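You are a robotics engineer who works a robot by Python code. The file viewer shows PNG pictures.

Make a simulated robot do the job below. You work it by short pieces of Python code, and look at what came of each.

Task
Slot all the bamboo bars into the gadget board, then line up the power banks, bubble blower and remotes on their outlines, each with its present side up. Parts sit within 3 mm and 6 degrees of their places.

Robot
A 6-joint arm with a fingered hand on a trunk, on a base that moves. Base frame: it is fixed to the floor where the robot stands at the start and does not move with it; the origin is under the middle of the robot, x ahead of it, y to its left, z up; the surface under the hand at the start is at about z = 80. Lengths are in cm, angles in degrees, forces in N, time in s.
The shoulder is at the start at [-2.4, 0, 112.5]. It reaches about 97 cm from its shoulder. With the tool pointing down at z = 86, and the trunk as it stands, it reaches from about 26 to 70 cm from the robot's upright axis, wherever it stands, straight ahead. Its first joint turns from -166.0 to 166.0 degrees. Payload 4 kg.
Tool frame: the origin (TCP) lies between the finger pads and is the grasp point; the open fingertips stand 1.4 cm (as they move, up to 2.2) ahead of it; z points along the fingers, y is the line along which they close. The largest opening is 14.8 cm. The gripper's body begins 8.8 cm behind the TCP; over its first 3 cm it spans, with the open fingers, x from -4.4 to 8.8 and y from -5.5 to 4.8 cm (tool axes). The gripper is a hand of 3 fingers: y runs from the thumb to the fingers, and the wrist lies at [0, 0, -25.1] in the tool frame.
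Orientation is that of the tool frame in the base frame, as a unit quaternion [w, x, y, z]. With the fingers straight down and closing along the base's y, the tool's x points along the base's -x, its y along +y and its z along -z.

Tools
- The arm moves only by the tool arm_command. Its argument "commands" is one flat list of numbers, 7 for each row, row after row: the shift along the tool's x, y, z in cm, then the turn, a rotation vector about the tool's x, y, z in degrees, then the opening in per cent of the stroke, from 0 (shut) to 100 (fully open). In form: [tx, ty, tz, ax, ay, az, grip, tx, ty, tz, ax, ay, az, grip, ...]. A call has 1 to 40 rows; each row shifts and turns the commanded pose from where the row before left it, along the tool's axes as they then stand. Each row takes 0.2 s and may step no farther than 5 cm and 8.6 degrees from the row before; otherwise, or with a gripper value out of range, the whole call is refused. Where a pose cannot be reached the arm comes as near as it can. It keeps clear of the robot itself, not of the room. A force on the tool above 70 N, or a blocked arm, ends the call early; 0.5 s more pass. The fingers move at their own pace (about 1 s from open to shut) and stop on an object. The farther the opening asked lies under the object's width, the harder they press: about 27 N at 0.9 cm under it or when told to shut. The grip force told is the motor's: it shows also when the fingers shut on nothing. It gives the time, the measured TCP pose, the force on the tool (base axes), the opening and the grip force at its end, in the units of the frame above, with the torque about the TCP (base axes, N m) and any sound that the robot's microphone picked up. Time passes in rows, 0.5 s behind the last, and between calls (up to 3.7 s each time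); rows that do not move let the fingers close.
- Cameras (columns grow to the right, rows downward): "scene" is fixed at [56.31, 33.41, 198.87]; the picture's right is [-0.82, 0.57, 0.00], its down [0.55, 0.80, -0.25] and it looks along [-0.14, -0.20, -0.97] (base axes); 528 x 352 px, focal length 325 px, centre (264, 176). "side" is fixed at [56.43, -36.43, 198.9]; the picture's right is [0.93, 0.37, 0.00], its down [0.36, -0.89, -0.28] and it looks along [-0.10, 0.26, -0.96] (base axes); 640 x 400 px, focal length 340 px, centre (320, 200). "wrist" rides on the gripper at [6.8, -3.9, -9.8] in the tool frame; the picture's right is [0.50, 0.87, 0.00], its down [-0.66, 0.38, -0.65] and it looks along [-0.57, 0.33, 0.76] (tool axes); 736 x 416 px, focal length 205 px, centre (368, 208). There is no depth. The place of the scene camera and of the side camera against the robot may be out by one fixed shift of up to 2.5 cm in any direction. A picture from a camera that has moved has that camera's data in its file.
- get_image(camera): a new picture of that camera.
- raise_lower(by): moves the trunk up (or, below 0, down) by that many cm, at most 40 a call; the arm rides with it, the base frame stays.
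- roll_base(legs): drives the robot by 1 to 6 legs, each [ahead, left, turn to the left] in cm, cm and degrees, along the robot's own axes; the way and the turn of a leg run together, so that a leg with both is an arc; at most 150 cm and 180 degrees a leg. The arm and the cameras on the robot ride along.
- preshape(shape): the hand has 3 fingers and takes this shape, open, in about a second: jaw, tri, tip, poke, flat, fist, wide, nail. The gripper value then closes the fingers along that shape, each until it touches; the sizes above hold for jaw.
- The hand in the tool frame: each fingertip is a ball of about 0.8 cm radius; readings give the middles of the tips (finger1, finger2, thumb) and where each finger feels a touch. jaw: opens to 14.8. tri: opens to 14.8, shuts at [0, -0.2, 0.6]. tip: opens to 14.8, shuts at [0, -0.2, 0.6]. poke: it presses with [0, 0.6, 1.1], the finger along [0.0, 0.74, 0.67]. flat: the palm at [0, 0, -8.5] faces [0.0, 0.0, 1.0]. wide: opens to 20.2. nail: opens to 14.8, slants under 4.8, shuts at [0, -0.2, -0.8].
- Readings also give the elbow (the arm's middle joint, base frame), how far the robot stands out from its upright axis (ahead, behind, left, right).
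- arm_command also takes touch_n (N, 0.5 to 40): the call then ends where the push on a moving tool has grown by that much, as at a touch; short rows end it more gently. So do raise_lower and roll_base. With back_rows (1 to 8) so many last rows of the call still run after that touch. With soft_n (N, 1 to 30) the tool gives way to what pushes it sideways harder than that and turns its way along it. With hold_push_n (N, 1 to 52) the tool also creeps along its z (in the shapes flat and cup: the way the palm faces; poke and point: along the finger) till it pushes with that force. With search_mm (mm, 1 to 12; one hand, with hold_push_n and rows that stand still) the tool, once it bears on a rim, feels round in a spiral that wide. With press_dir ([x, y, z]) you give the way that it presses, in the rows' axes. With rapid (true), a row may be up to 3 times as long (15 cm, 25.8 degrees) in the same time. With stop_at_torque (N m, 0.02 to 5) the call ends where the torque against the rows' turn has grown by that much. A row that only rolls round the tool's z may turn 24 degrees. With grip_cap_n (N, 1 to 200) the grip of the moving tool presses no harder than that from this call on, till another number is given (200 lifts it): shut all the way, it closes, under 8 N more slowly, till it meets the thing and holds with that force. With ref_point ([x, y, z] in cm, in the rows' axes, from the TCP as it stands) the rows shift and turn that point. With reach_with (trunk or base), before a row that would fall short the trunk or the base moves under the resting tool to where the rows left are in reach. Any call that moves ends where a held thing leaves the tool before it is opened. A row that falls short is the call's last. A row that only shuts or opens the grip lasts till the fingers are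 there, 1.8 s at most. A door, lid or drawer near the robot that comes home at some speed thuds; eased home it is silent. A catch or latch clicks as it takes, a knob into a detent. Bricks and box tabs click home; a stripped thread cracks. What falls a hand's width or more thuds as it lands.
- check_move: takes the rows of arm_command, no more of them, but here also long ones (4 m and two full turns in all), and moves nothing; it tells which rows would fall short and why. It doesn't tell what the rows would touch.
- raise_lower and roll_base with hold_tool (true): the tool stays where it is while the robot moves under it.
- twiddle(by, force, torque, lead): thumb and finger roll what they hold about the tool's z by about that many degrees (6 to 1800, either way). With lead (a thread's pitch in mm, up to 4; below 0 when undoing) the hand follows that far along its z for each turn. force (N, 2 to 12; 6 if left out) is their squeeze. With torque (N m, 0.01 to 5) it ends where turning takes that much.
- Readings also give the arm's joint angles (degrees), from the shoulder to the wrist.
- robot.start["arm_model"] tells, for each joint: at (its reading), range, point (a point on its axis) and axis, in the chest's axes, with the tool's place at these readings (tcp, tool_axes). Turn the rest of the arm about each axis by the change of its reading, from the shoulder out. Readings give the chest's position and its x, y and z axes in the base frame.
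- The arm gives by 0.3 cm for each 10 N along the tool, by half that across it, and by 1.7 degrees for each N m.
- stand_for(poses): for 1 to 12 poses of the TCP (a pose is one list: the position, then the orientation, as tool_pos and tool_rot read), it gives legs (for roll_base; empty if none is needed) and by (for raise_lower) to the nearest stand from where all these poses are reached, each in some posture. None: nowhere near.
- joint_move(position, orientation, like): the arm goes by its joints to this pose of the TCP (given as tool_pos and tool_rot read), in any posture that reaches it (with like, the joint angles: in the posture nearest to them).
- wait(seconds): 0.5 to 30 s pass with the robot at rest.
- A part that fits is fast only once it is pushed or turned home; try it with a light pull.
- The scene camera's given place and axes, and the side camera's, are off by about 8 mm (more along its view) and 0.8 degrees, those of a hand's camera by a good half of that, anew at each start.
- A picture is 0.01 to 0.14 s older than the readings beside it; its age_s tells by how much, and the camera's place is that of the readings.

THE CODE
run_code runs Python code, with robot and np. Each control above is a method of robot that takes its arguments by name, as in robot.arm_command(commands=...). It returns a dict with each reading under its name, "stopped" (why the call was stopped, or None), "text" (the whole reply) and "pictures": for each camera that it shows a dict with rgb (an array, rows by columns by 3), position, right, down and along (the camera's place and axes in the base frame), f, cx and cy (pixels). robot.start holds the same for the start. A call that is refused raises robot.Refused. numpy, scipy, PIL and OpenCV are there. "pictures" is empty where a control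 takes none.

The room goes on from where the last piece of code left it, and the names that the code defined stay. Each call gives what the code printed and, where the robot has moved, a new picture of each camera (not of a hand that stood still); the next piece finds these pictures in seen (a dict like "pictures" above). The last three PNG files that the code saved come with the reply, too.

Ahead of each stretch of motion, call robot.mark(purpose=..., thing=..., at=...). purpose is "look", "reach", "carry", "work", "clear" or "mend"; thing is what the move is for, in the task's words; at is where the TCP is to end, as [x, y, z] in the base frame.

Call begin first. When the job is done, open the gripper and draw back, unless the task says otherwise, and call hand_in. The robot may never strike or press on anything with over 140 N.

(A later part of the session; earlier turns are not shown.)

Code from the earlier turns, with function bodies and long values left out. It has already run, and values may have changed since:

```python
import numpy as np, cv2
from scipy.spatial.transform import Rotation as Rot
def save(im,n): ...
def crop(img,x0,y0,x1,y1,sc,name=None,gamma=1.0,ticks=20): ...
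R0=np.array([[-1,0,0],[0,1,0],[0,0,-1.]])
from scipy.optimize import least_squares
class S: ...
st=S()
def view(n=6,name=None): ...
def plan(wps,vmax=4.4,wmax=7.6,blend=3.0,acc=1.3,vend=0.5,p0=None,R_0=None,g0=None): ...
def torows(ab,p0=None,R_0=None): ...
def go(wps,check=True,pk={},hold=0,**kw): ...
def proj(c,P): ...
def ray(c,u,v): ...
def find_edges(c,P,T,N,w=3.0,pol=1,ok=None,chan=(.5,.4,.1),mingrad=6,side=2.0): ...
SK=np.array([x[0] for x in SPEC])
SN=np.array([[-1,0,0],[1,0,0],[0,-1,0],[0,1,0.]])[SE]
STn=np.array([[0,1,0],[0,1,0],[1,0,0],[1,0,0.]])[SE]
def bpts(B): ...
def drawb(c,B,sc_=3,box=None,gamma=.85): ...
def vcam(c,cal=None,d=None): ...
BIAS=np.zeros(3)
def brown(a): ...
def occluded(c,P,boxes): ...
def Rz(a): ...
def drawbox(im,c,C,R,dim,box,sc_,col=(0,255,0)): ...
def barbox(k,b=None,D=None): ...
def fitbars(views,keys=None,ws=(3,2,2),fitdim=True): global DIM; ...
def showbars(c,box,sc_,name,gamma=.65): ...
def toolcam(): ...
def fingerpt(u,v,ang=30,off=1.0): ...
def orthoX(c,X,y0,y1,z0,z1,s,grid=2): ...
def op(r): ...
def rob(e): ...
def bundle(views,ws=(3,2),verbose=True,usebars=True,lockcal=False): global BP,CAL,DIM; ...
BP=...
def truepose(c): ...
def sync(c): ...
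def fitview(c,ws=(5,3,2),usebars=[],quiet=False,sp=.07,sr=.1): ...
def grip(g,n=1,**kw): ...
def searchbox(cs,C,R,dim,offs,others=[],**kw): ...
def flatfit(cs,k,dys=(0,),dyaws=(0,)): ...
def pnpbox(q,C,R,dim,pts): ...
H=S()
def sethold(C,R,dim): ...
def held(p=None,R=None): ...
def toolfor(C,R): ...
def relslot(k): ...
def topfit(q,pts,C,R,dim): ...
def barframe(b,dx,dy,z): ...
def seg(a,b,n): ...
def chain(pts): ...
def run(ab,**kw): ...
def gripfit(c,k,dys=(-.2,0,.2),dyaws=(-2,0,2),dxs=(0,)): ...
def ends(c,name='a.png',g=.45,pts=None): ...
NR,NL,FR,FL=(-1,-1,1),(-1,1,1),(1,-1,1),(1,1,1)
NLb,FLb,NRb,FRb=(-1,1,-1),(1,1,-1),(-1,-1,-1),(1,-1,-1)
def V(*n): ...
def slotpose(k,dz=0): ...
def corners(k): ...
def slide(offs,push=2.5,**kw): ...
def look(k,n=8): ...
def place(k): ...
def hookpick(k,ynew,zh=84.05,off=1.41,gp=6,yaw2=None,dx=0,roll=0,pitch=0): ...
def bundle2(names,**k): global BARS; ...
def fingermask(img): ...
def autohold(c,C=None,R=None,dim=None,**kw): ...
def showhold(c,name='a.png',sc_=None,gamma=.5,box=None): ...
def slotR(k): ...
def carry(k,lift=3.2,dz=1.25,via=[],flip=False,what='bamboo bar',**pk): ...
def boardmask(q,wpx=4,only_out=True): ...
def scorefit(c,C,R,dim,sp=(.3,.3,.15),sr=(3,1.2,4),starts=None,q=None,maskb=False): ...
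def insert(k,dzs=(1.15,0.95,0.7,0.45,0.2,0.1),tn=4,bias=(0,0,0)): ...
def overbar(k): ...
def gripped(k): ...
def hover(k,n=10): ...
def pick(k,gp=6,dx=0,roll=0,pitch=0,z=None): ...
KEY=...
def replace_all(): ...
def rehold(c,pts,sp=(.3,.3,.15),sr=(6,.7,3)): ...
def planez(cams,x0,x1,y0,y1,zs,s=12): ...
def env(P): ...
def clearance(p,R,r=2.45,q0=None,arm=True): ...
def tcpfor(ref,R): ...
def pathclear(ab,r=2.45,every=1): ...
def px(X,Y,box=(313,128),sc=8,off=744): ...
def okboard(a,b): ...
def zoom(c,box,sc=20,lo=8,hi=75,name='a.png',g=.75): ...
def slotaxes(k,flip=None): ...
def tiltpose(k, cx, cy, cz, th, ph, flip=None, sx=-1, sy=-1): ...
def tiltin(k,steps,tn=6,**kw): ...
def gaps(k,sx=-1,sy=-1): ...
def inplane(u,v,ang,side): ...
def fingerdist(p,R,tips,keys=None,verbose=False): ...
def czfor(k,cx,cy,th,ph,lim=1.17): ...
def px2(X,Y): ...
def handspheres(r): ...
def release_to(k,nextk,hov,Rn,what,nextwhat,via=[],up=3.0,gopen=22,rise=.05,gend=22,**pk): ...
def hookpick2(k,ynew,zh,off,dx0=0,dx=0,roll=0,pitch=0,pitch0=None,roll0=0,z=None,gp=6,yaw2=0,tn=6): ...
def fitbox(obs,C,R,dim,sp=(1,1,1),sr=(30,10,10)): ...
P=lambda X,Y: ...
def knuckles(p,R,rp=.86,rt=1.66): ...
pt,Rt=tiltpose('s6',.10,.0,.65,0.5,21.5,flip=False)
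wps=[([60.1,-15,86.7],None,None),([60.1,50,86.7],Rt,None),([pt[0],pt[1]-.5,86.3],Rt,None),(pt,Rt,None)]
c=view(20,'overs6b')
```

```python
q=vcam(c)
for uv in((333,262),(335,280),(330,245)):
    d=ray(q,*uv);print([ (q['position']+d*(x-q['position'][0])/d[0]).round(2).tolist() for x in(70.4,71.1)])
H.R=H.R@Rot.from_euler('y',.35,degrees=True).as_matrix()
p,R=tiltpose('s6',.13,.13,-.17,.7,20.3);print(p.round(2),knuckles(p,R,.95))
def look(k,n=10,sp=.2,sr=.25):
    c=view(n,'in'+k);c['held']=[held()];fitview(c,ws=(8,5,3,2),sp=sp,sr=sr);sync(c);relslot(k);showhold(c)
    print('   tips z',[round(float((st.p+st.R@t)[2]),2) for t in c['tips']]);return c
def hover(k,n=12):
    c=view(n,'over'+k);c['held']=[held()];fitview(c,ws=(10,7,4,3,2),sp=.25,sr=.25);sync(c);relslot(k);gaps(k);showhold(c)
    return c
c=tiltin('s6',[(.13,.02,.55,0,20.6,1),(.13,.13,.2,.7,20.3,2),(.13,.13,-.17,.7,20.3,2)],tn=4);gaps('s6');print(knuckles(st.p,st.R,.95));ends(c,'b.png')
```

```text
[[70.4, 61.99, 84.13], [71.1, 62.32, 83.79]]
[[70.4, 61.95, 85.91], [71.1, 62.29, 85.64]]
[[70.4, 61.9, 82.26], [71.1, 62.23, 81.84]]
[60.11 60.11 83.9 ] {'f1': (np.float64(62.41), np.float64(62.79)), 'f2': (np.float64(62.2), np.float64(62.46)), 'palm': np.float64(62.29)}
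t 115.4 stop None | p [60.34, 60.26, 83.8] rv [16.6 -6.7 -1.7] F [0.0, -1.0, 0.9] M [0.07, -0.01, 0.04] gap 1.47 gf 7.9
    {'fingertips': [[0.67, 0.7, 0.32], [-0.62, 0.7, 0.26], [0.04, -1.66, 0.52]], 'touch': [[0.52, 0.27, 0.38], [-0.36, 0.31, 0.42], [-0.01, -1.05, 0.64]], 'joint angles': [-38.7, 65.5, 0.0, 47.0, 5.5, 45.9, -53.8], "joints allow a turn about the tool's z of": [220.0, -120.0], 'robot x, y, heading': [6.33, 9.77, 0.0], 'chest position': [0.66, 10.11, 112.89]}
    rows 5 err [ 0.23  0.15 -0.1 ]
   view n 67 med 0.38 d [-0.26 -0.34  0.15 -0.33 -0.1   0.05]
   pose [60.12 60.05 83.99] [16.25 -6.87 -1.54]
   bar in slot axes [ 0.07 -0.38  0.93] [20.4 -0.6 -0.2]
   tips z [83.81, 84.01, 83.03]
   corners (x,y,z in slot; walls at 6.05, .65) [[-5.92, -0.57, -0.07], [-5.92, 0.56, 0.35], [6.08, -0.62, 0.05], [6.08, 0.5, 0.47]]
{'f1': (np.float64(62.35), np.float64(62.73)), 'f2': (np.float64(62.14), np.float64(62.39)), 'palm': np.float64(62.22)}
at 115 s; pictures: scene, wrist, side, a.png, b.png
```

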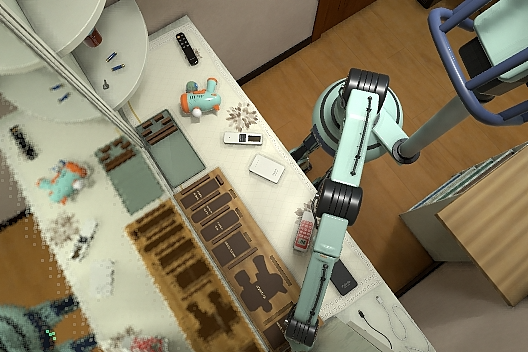

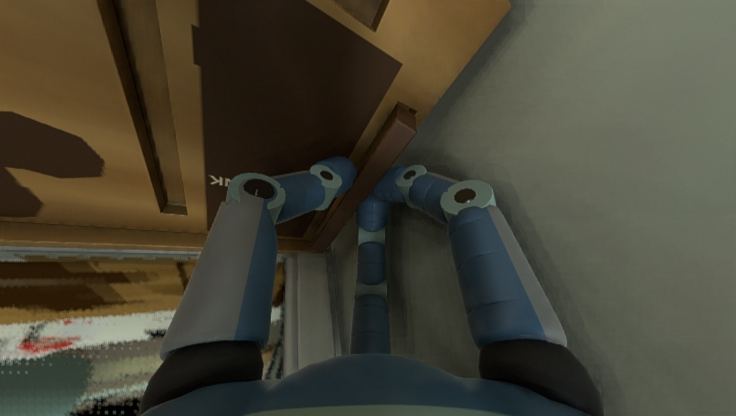

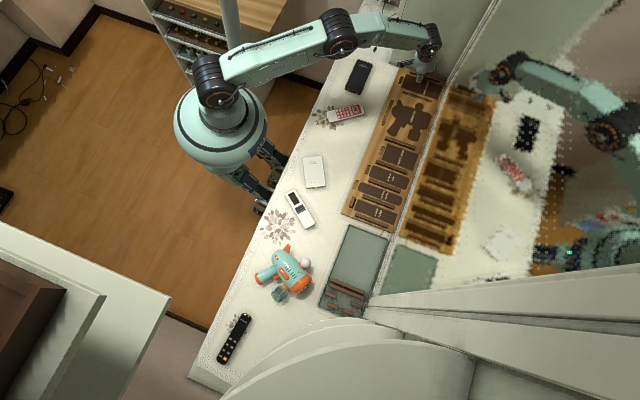

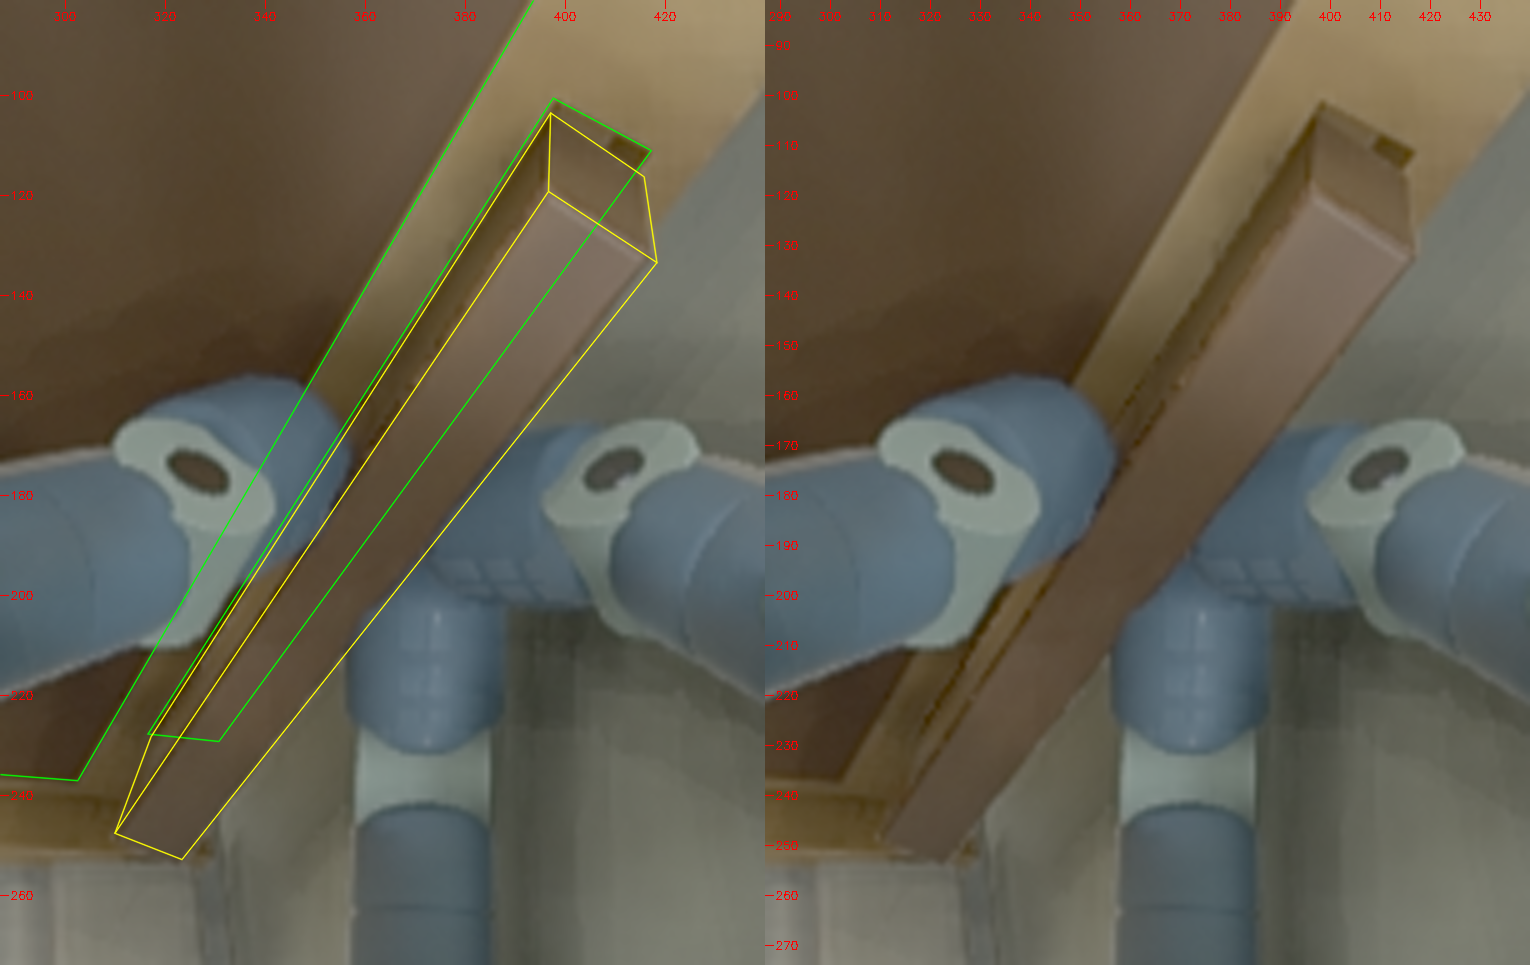

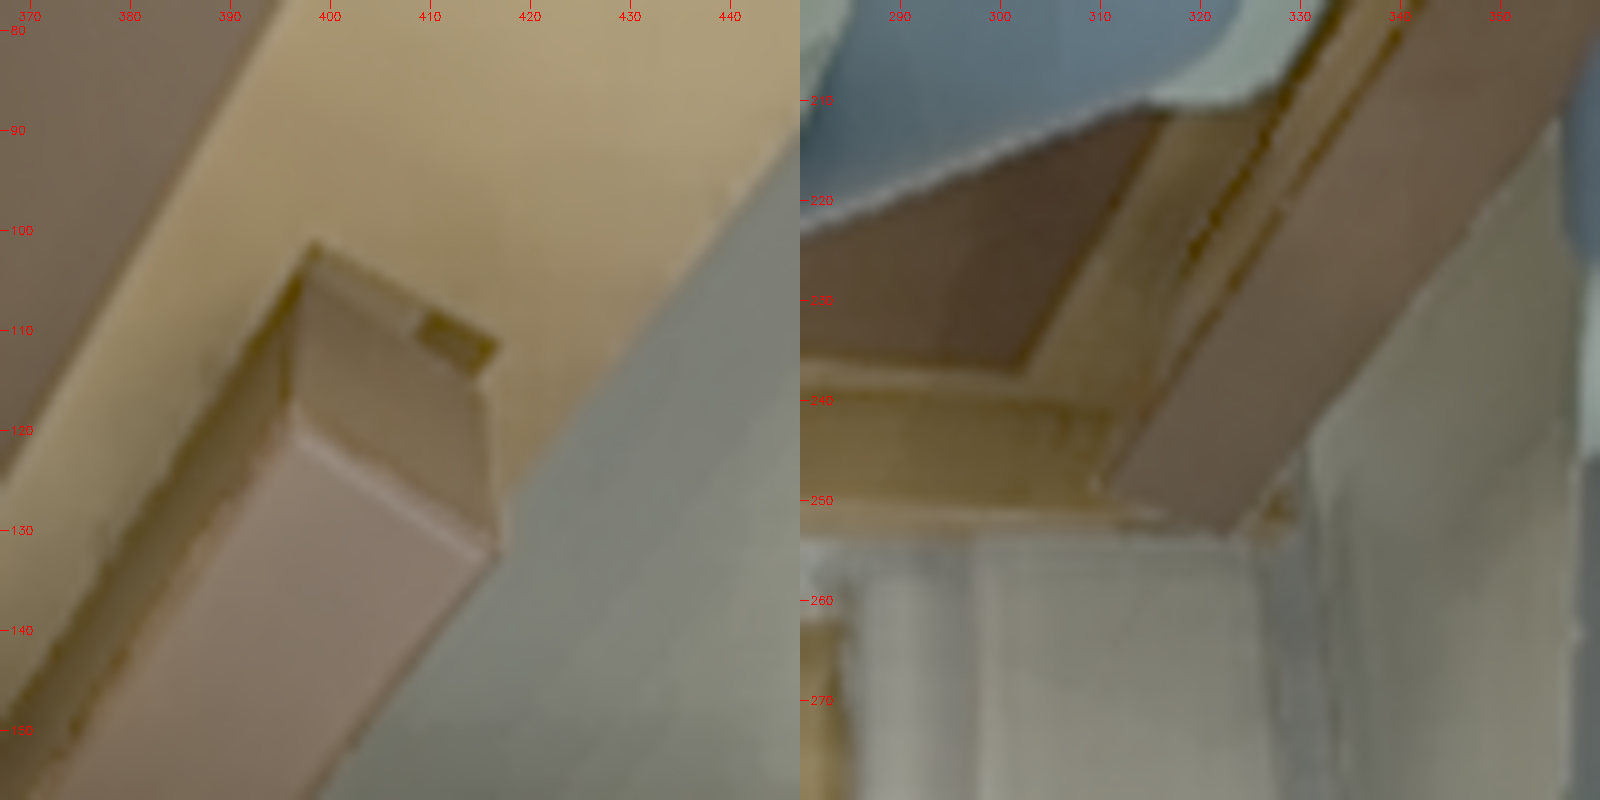

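```python
r=robot.wait(seconds=0.6);print(r['mean force'],r['moment'],r['touch'])
c=view(20,'s6b');c['held']=[held()];fitview(c,ws=(8,5,3,2),sp=.25,sr=.25);sync(c)
rehold(c,[(NRb,(397.3,104.0)),(NR,(396.0,118.5)),(NL,(417.3,132.3)),(NLb,(415.3,115.2)),(FR,(309.6,248.6)),(FL,(323.4,254.0))],sp=(.1,.08,.05),sr=(4,3,2))
relslot('s6');gaps('s6');ends(c,'b.png')
```

```text
[-0.78, -0.88, 0.37] [0.04, 0.0, 0.08] [[0.49, 0.36, 0.34], [-0.39, 0.28, 0.4], [-0.07, -1.08, 0.58]]
   view n 66 med 0.43 d [-0.16 -0.23  0.05 -0.21 -0.08  0.01]
   pose [60.11 60.05 84.  ] [16.2  -6.97 -1.5 ]
   pnp [ 0.01  0.    0.01  0.78 -0.73  0.25] res [-0.6 -0.5  0.  -0.4  0.4  0.1  0.1  1.   0.3 -0.1 -0.1 -0.1] tips in bar [[-2.04, 1.25, 0.65], [-0.76, 1.25, 0.84], [-1.42, -1.12, 0.72]]
   bar in slot axes [ 0.08 -0.38  0.94] [21.1 -1.5  0. ]
   corners (x,y,z in slot; walls at 6.05, .65) [[-5.89, -0.55, -0.15], [-5.9, 0.56, 0.28], [6.11, -0.61, 0.16], [6.1, 0.51, 0.59]]
at 116 s; pictures: scene, wrist, side, b.png
```

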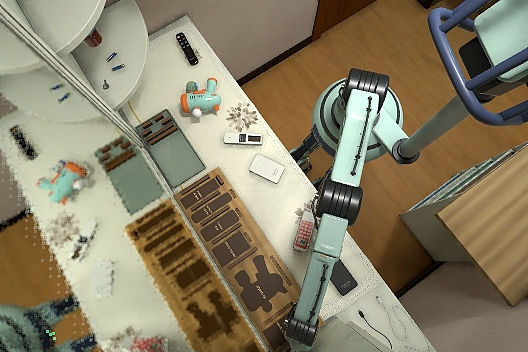

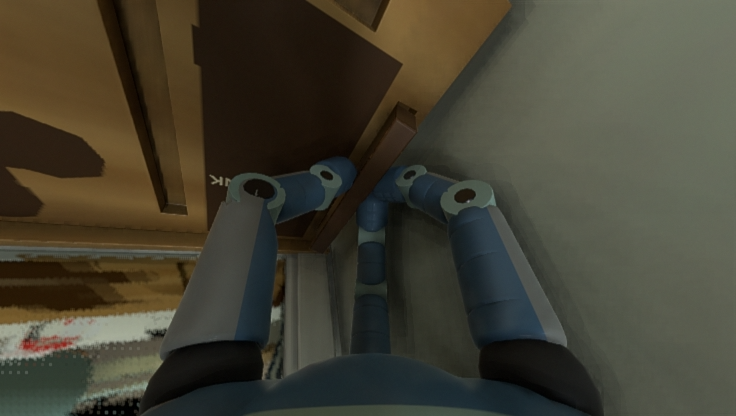

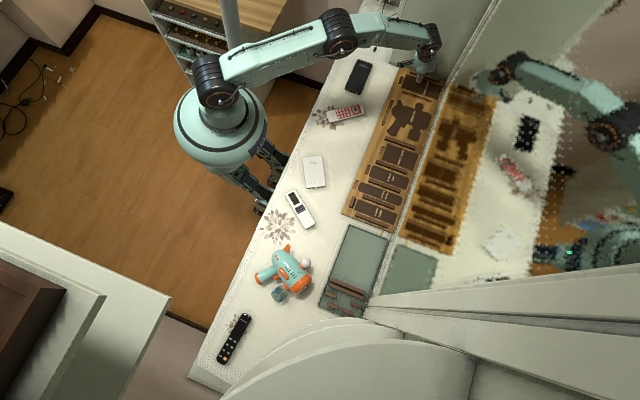

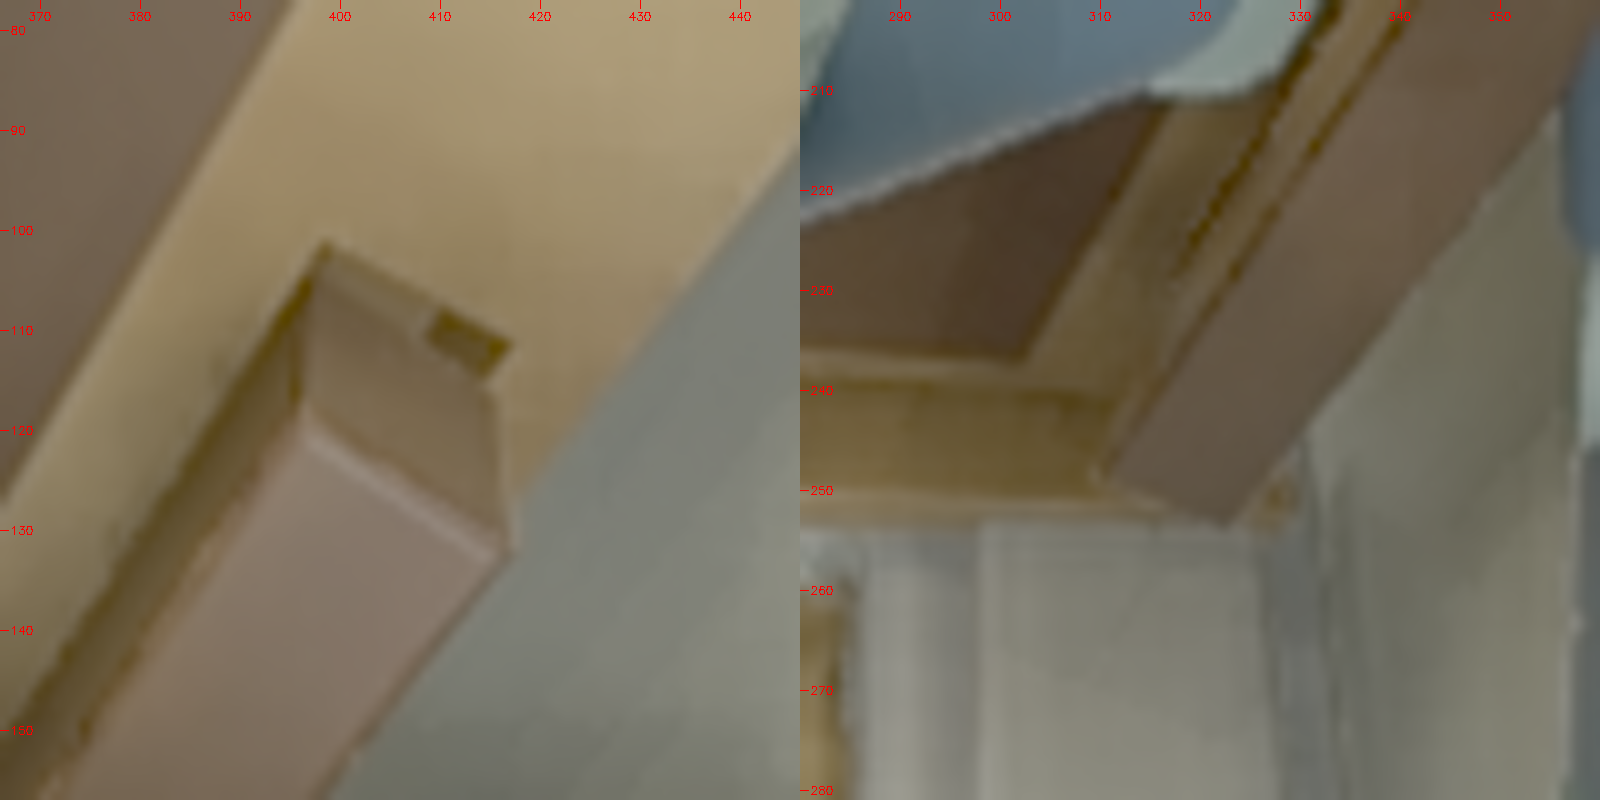

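```python
C,Rb,_=held();P0=st.p+st.R@[0,-.48,.4];ax=Rb[:,1]
def about(P0,ax,deg,shift=(0,0,0)):
    Q=Rot.from_rotvec(np.array(ax)*deg,degrees=True).as_matrix();return P0+Q@(st.p-P0)+shift,Q@st.R
p,R=about(P0,ax,6.3,(.08,-.02,0));print(Rot.from_matrix(R@R0.T).as_rotvec(degrees=True).round(1),knuckles(p,R,.95))
ab=chain([(p,R,None,3)]);t=robot.check_move(commands=torows(ab))['text'];print(t)
if t.startswith('every'):
    r=run(ab,touch_n=5)
    c=view(20,'s6c');c['held']=[held()];fitview(c,ws=(8,5,3,2),sp=.25,sr=.25);sync(c);print(knuckles(st.p,st.R,.95))
    save(np.hstack([crop(c['rgb'],366,80,446,160,10,gamma=.45,ticks=10),crop(c['rgb'],280,200,360,280,10,gamma=.45,ticks=10)]),'a.png')
```

```text
[16.2 -0.8 -0.1] {'f1': (np.float64(62.23), np.float64(62.55)), 'f2': (np.float64(62.22), np.float64(62.52)), 'palm': np.float64(62.19)}
every row is in reach
fingertips at the last pose, as now bent (base frame): [[59.8, 61.1, 83.8], [61.1, 61.1, 83.8], [60.5, 58.9, 82.8]]
t 117.1 stop None | p [60.4, 60.31, 83.88] rv [16.6 -0.6 -0.3] F [-0.4, 0.0, 0.9] M [0.0, -0.03, 0.01] gap 1.47 gf 7.7
    {'fingertips': [[0.67, 0.7, 0.32], [-0.62, 0.7, 0.26], [-0.03, -1.63, 0.63]], 'touch': [[0.36, 0.34, 0.4], [-0.42, 0.34, 0.34], [0.03, -1.11, 0.59]], 'joint angles': [-37.2, 72.0, 0.0, 32.6, 9.6, 59.0, -57.3], "joints allow a turn about the tool's z of": [230.0, -110.0], 'robot x, y, heading': [6.33, 9.77, 0.0], 'chest position': [0.66, 10.1, 112.89]}
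    rows 3 err [ 0.17  0.28 -0.12]
   view n 67 med 0.44 d [-0.19 -0.32 -0.   -0.31 -0.16  0.04]
   pose [60.27 60.03 83.96] [16.32 -0.81 -0.21]
{'f1': (np.float64(62.23), np.float64(62.54)), 'f2': (np.float64(62.21), np.float64(62.5)), 'palm': np.float64(62.16)}
at 117 s; pictures: scene, wrist, side, a.png
```

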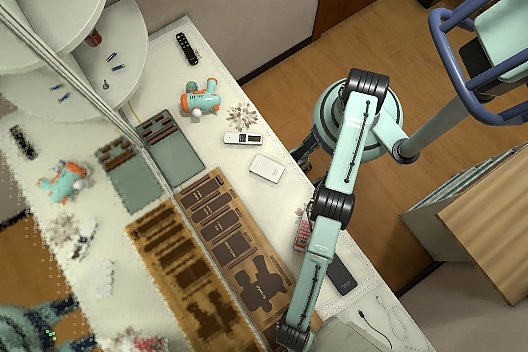

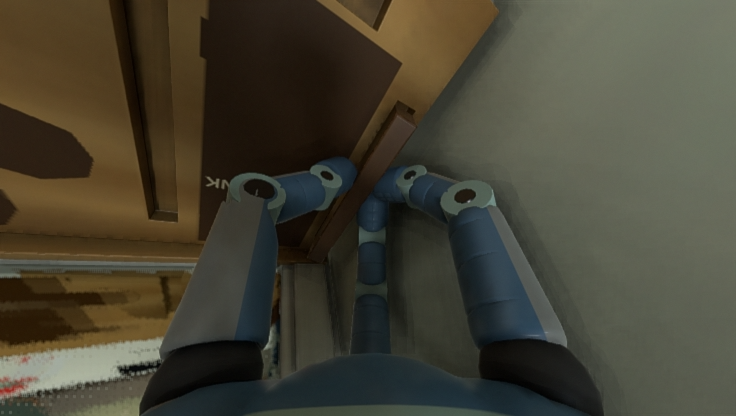

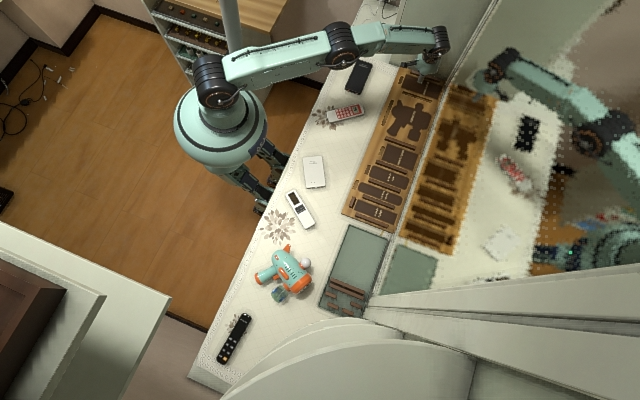

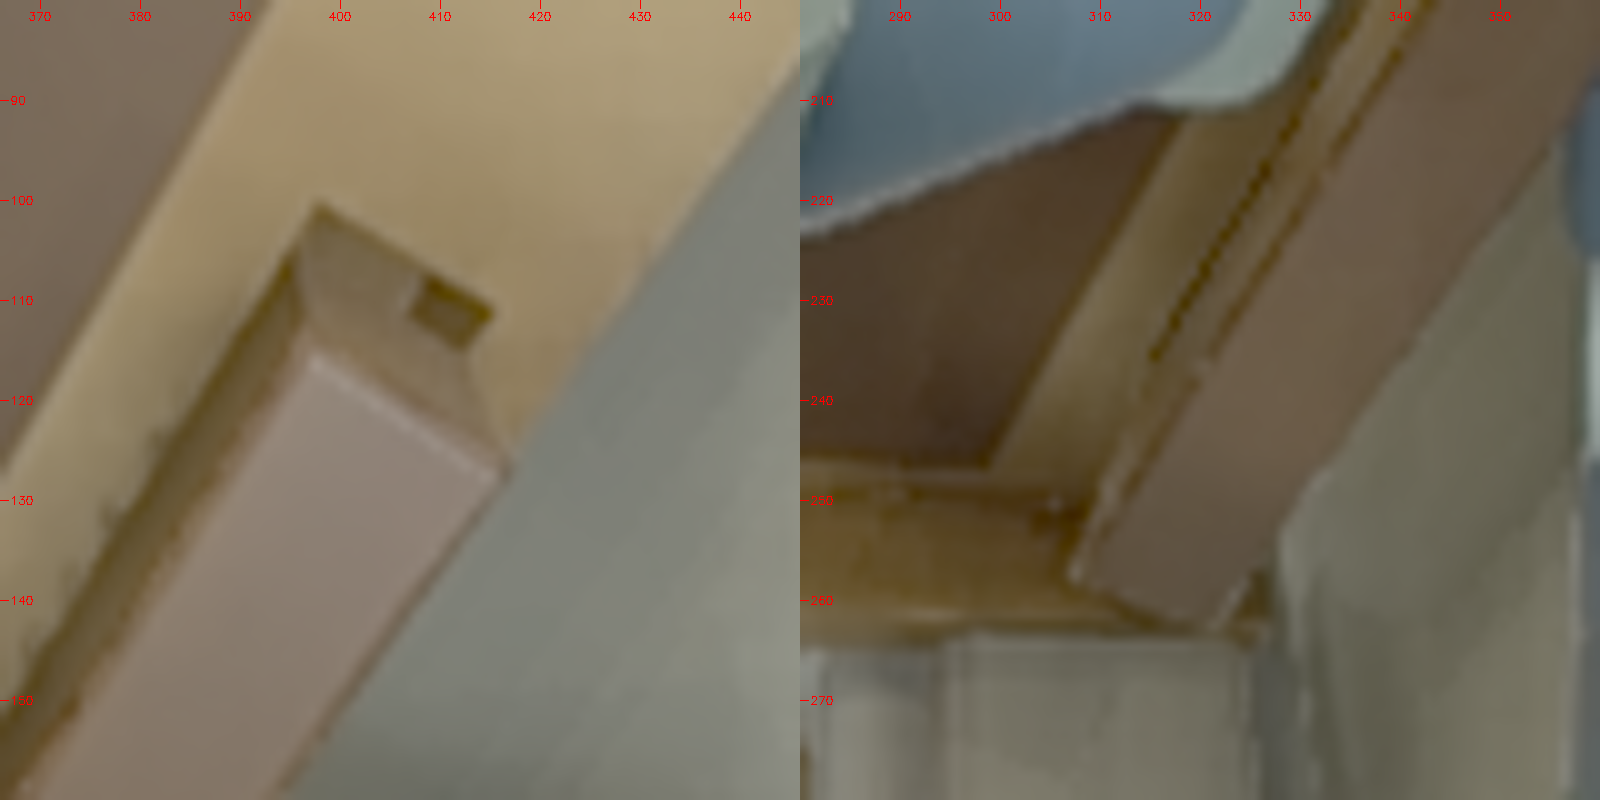

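```python
rehold(c,[(NRb,(395.3,103.8)),(NR,(396.5,113.3)),(NL,(417.7,127.0)),(NLb,(412.7,115.0)),(FR,(306.7,257.7)),(FL,(321.2,263.4))],sp=(.15,.08,.15),sr=(4,10,2))
relslot('s6');gaps('s6');showhold(c);tips=c['tips']
for be in (17.5,18.5,19.5):
    p,R=tiltpose('s6',.02,.52*np.tan(np.radians(be)),-.52,2,be);print(be,p.round(2),Rot.from_matrix(R@R0.T).as_rotvec(degrees=True).round(1),knuckles(p,R,.95),[round((p+R@t)[2],2) for t in tips])
```

```text
pnp [ 0.    0.01  0.25  0.05 -6.49  0.24] res [-0.6 -0.2  0.2 -0.3  0.1 -0.1  0.1  0.8  0.3 -0.  -0.1 -0.3] tips in bar [[-1.98, 1.25, 0.63], [-0.69, 1.25, 0.67], [-1.3, -1.1, 0.51]]
   bar in slot axes [ 0.13 -0.44  0.99] [21.3 -1.7  0.1]
   corners (x,y,z in slot; walls at 6.05, .65) [[-5.83, -0.61, -0.12], [-5.84, 0.51, 0.31], [6.17, -0.66, 0.24], [6.16, 0.46, 0.67]]
17.5 [60.07 60.27 83.55] [12.5 -1.  -0.6] {'f1': (np.float64(62.58), np.float64(63.09)), 'f2': (np.float64(62.52), np.float64(62.99)), 'palm': np.float64(63.06)} [np.float64(83.37), np.float64(83.46), np.float64(82.58)]
18.5 [60.07 60.24 83.55] [13.5 -1.  -0.6] {'f1': (np.float64(62.53), np.float64(62.99)), 'f2': (np.float64(62.46), np.float64(62.89)), 'palm': np.float64(62.85)} [np.float64(83.4), np.float64(83.48), np.float64(82.56)]
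19.5 [60.07 60.21 83.56] [14.5 -1.  -0.7] {'f1': (np.float64(62.47), np.float64(62.89)), 'f2': (np.float64(62.41), np.float64(62.78)), 'palm': np.float64(62.65)} [np.float64(83.42), np.float64(83.5), np.float64(82.54)]
at 117 s; pictures: a.png
```

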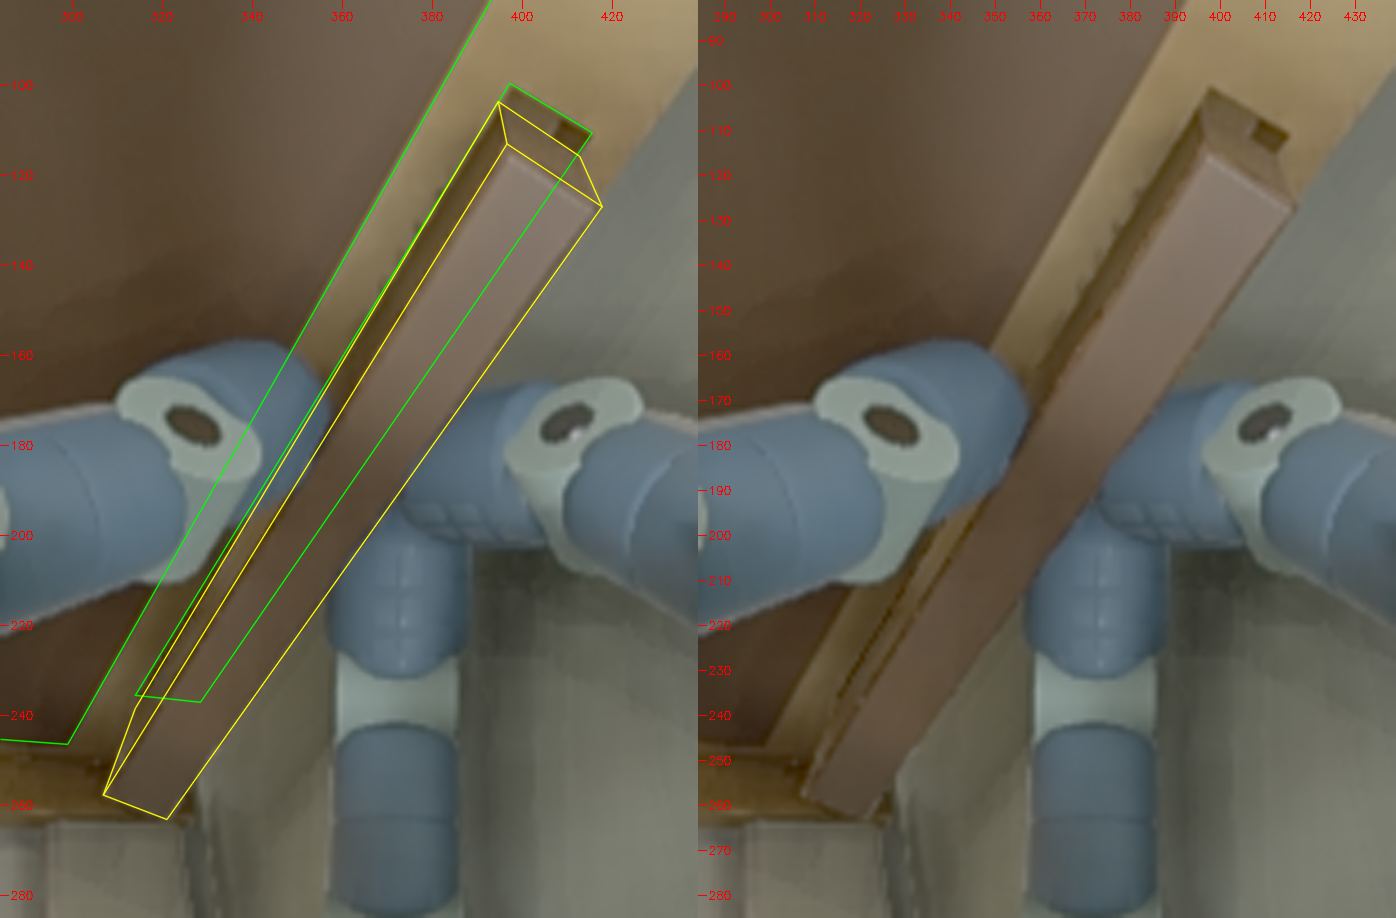

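```python
def localfit(views,keys,ws=(3,2,2),sp=.25,sr=.25,show=None):
    global BP
    for w in ws:
        Pw=bpts(BP);obs=[]
        for v in views:
            q=vcam(v);t=proj(q,Pw+STn*.1)-proj(q,Pw);t/=np.linalg.norm(t,axis=1)[:,None]
            dn=proj(q,Pw+SN*0.1)-proj(q,Pw);pxw=np.abs(dn[:,0]*t[:,1]-dn[:,1]*t[:,0])*10
            m,n,g=find_edges(q,Pw,STn,SN,w=w,ok=lambda a,b:(a[:,0]>a[:,2]*1.45)&(b[:,0]>b[:,2]*1.15)&(a[:,0]>35),side=1.5,mingrad=3)
            g&=(pxw>3)&~np.isin(SK,v.get('skip',[]))&~occluded(q,Pw+[0,0,.03],v['occ'])
            obs.append((m[g]+n[g]*BIAS[0],n[g],g))
        x0=np.r_[[BP[k] for k in keys],np.concatenate([v['d'] for v in views])];nk=len(keys)
        def f(x,parts=False):
            B=dict(BP);B.update(zip(keys,x[:nk]));Pw=bpts(B);ds=x[nk:].reshape(-1,6)
            es=[np.sum((proj(vcam(v,d=d),Pw[g])-m)*n,1) for v,d,(m,n,g) in zip(views,ds,obs)]
            if parts: return es
            return np.r_[rob(np.concatenate(es)/.5),(ds/np.array([sp]*3+[sr]*3)).ravel(),(x[:nk]-x0[:nk])/.3]
        x=least_squares(f,x0,x_scale=.05).x
        BP=dict(BP);BP.update(zip(keys,x[:nk]))
        for v,d in zip(views,x[nk:].reshape(-1,6)): v['d']=d
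    es=f(x,True);print('n',[len(e) for e in es],'med',[round(float(np.median(np.abs(e))),2) for e in es],{k:round(float(BP[k]),2) for k in keys})
    for v in views: print(v['name'],v['d'].round(2),truepose(v)[0].round(2),v['tp'].round(2))
    v=views[-1];im=drawb(vcam(v),BP,3,(0,0,500,290),.5)
    for m in obs[-1][0]: cv2.circle(im,tuple((m*3).astype(int)),2,(255,0,0),-1)
    save(im,'b.png')
BPold=dict(BP)
localfit(V('overs6b','s6b','s6c'),['s5','kb0','kb1','kbx','t4x','t4y'])
sync(c);gaps('s6')
```

```text
n [77, 70, 72] med [0.08, 0.07, 0.1] {'s5': 50.36, 'kb0': 52.0, 'kb1': 58.9, 'kbx': 54.1, 't4x': 53.11, 't4y': 55.31}
overs6b [-0.24 -0.23  0.05 -0.06  0.01  0.02] [60.26 59.79 84.95] [60.55 59.89 84.78]
s6b [-0.11 -0.21 -0.05  0.08 -0.1  -0.03] [60.16 60.07 83.9 ] [60.12 60.05 83.99]
s6c [-0.16 -0.29 -0.12 -0.05 -0.2  -0.01] [60.3  60.06 83.84] [60.4  60.31 83.88]
   pose [60.3  60.06 83.84] [16.58 -0.86 -0.25]
   corners (x,y,z in slot; walls at 6.05, .65) [[-5.79, -0.57, -0.24], [-5.8, 0.55, 0.2], [6.2, -0.63, 0.13], [6.19, 0.49, 0.57]]
at 117 s; pictures: b.png
```

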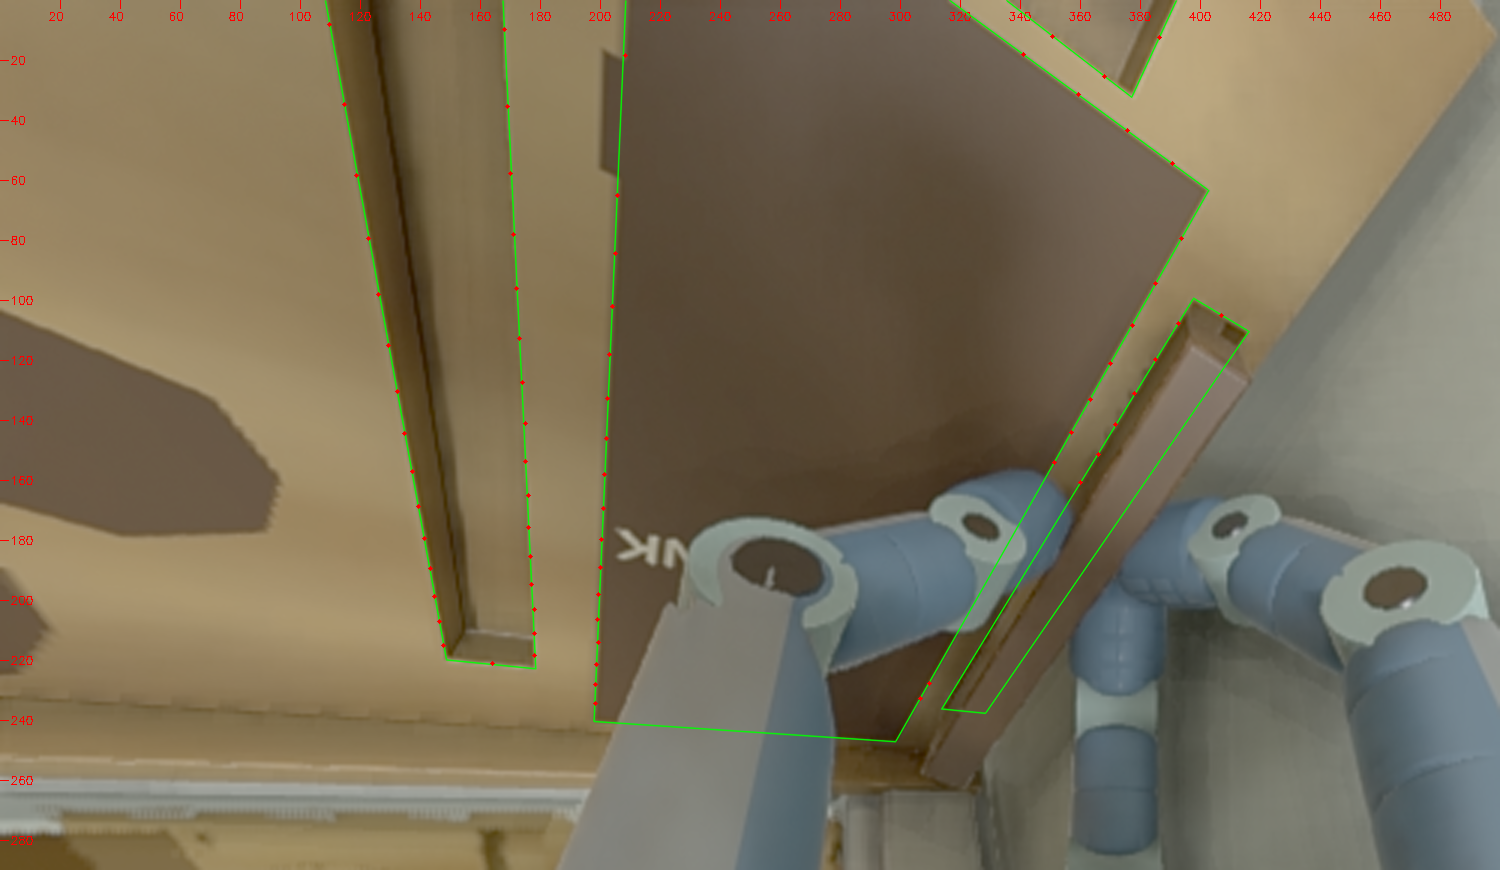

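```python
C,Rb,dim=held();q=vcam(c);d=C-q['position'];d/=np.linalg.norm(d);sethold(C+d*.1,Rb,dim);gaps('s6')
O,Rs=slotaxes('s6');rim=O+[0,-.65,0]
def rot(pose,P0,ax,deg):
    Q=Rot.from_rotvec(np.array(ax,float)*deg,degrees=True).as_matrix();return P0+Q@(pose[0]-P0),Q@pose[1]
def cor(pose,k='s6'):
    O,Rs=slotaxes(k);C,R,dim=held(*pose);Lb=12. if dim[0]>8 else 3.8
    return [(Rs.T@(C+R@(np.array(u)*[Lb/2,.6,1.])-O)).round(2).tolist() for u in (NRb,NLb,FRb,FLb)]
a1=rot((st.p+[-.25,0,0],st.R),rim,(1,0,0),-1.6)
Rb1=held(*a1)[1];a2=rot(a1,a1[0]+a1[1]@[0,-.48,.4],Rb1[:,1],-1.8)
a3=(a2[0]-held(*a2)[1][:,2]*.09+[-.05,0,0],a2[1])
for a in(a1,a2,a3): print(cor(a),knuckles(*a,.95),round((a[0]+a[1]@tips[2])[2],2))
r=run(chain([(*a1,None,2),(*a2,None,2),(*a3,None,1)]),touch_n=8)
def snap(name):
    c=view(20,name);c['held']=[held()];fitview(c,ws=(8,5,3,2),sp=.25,sr=.25);sync(c);print(knuckles(st.p,st.R,.95))
    save(np.hstack([crop(c['rgb'],366,80,446,160,10,gamma=.45,ticks=10),crop(c['rgb'],280,200,360,280,10,gamma=.45,ticks=10)]),'b.png');showhold(c);return c
c=snap('s6d');gaps('s6')
```

```text
corners (x,y,z in slot; walls at 6.05, .65) [[-5.73, -0.52, -0.31], [-5.74, 0.59, 0.13], [6.26, -0.58, 0.06], [6.25, 0.53, 0.5]]
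[[-5.98, -0.53, -0.31], [-5.99, 0.6, 0.1], [6.01, -0.58, 0.06], [6.0, 0.54, 0.47]] {'f1': (np.float64(62.35), np.float64(62.73)), 'f2': (np.float64(62.32), np.float64(62.68)), 'palm': np.float64(62.48)} 82.8
[[-5.92, -0.48, -0.45], [-5.93, 0.65, -0.04], [6.05, -0.66, 0.28], [6.05, 0.47, 0.69]] {'f1': (np.float64(62.38), np.float64(62.77)), 'f2': (np.float64(62.3), np.float64(62.64)), 'palm': np.float64(62.48)} 82.8
[[-5.97, -0.45, -0.53], [-5.98, 0.68, -0.12], [6.01, -0.63, 0.19], [6.0, 0.5, 0.6]] {'f1': (np.float64(62.41), np.float64(62.8)), 'f2': (np.float64(62.33), np.float64(62.67)), 'palm': np.float64(62.51)} 82.72
t 118.7 stop None | p [60.29, 60.38, 83.86] rv [15.2 -2.3 -0.5] F [2.3, -1.5, 1.6] M [0.02, 0.02, 0.05] gap 1.44 gf 7.9
    {'fingertips': [[0.67, 0.7, 0.32], [-0.62, 0.7, 0.26], [0.04, -1.68, 0.6]], 'touch': [[0.44, 0.23, 0.41], [-0.41, 0.28, 0.41], [0.14, -1.18, 0.72]], 'joint angles': [-38.2, 70.5, 0.0, 35.8, 7.0, 56.7, -55.3], "joints allow a turn about the tool's z of": [220.0, -110.0], 'robot x, y, heading': [6.33, 9.77, 0.0], 'chest position': [0.68, 10.08, 112.89]}
    rows 5 err [0.29 0.23 0.11]
   view n 67 med 0.07 d [-0.21 -0.32  0.01  0.03 -0.05  0.  ]
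   pose [60.06 60.1  83.83] [15.19 -2.38 -0.43]
{'f1': (np.float64(62.35), np.float64(62.73)), 'f2': (np.float64(62.29), np.float64(62.63)), 'palm': np.float64(62.43)}
   corners (x,y,z in slot; walls at 6.05, .65) [[-5.92, -0.51, -0.43], [-5.93, 0.62, -0.02], [6.06, -0.64, 0.24], [6.05, 0.48, 0.66]]
at 119 s; pictures: scene, wrist, side, b.png, a.png
```

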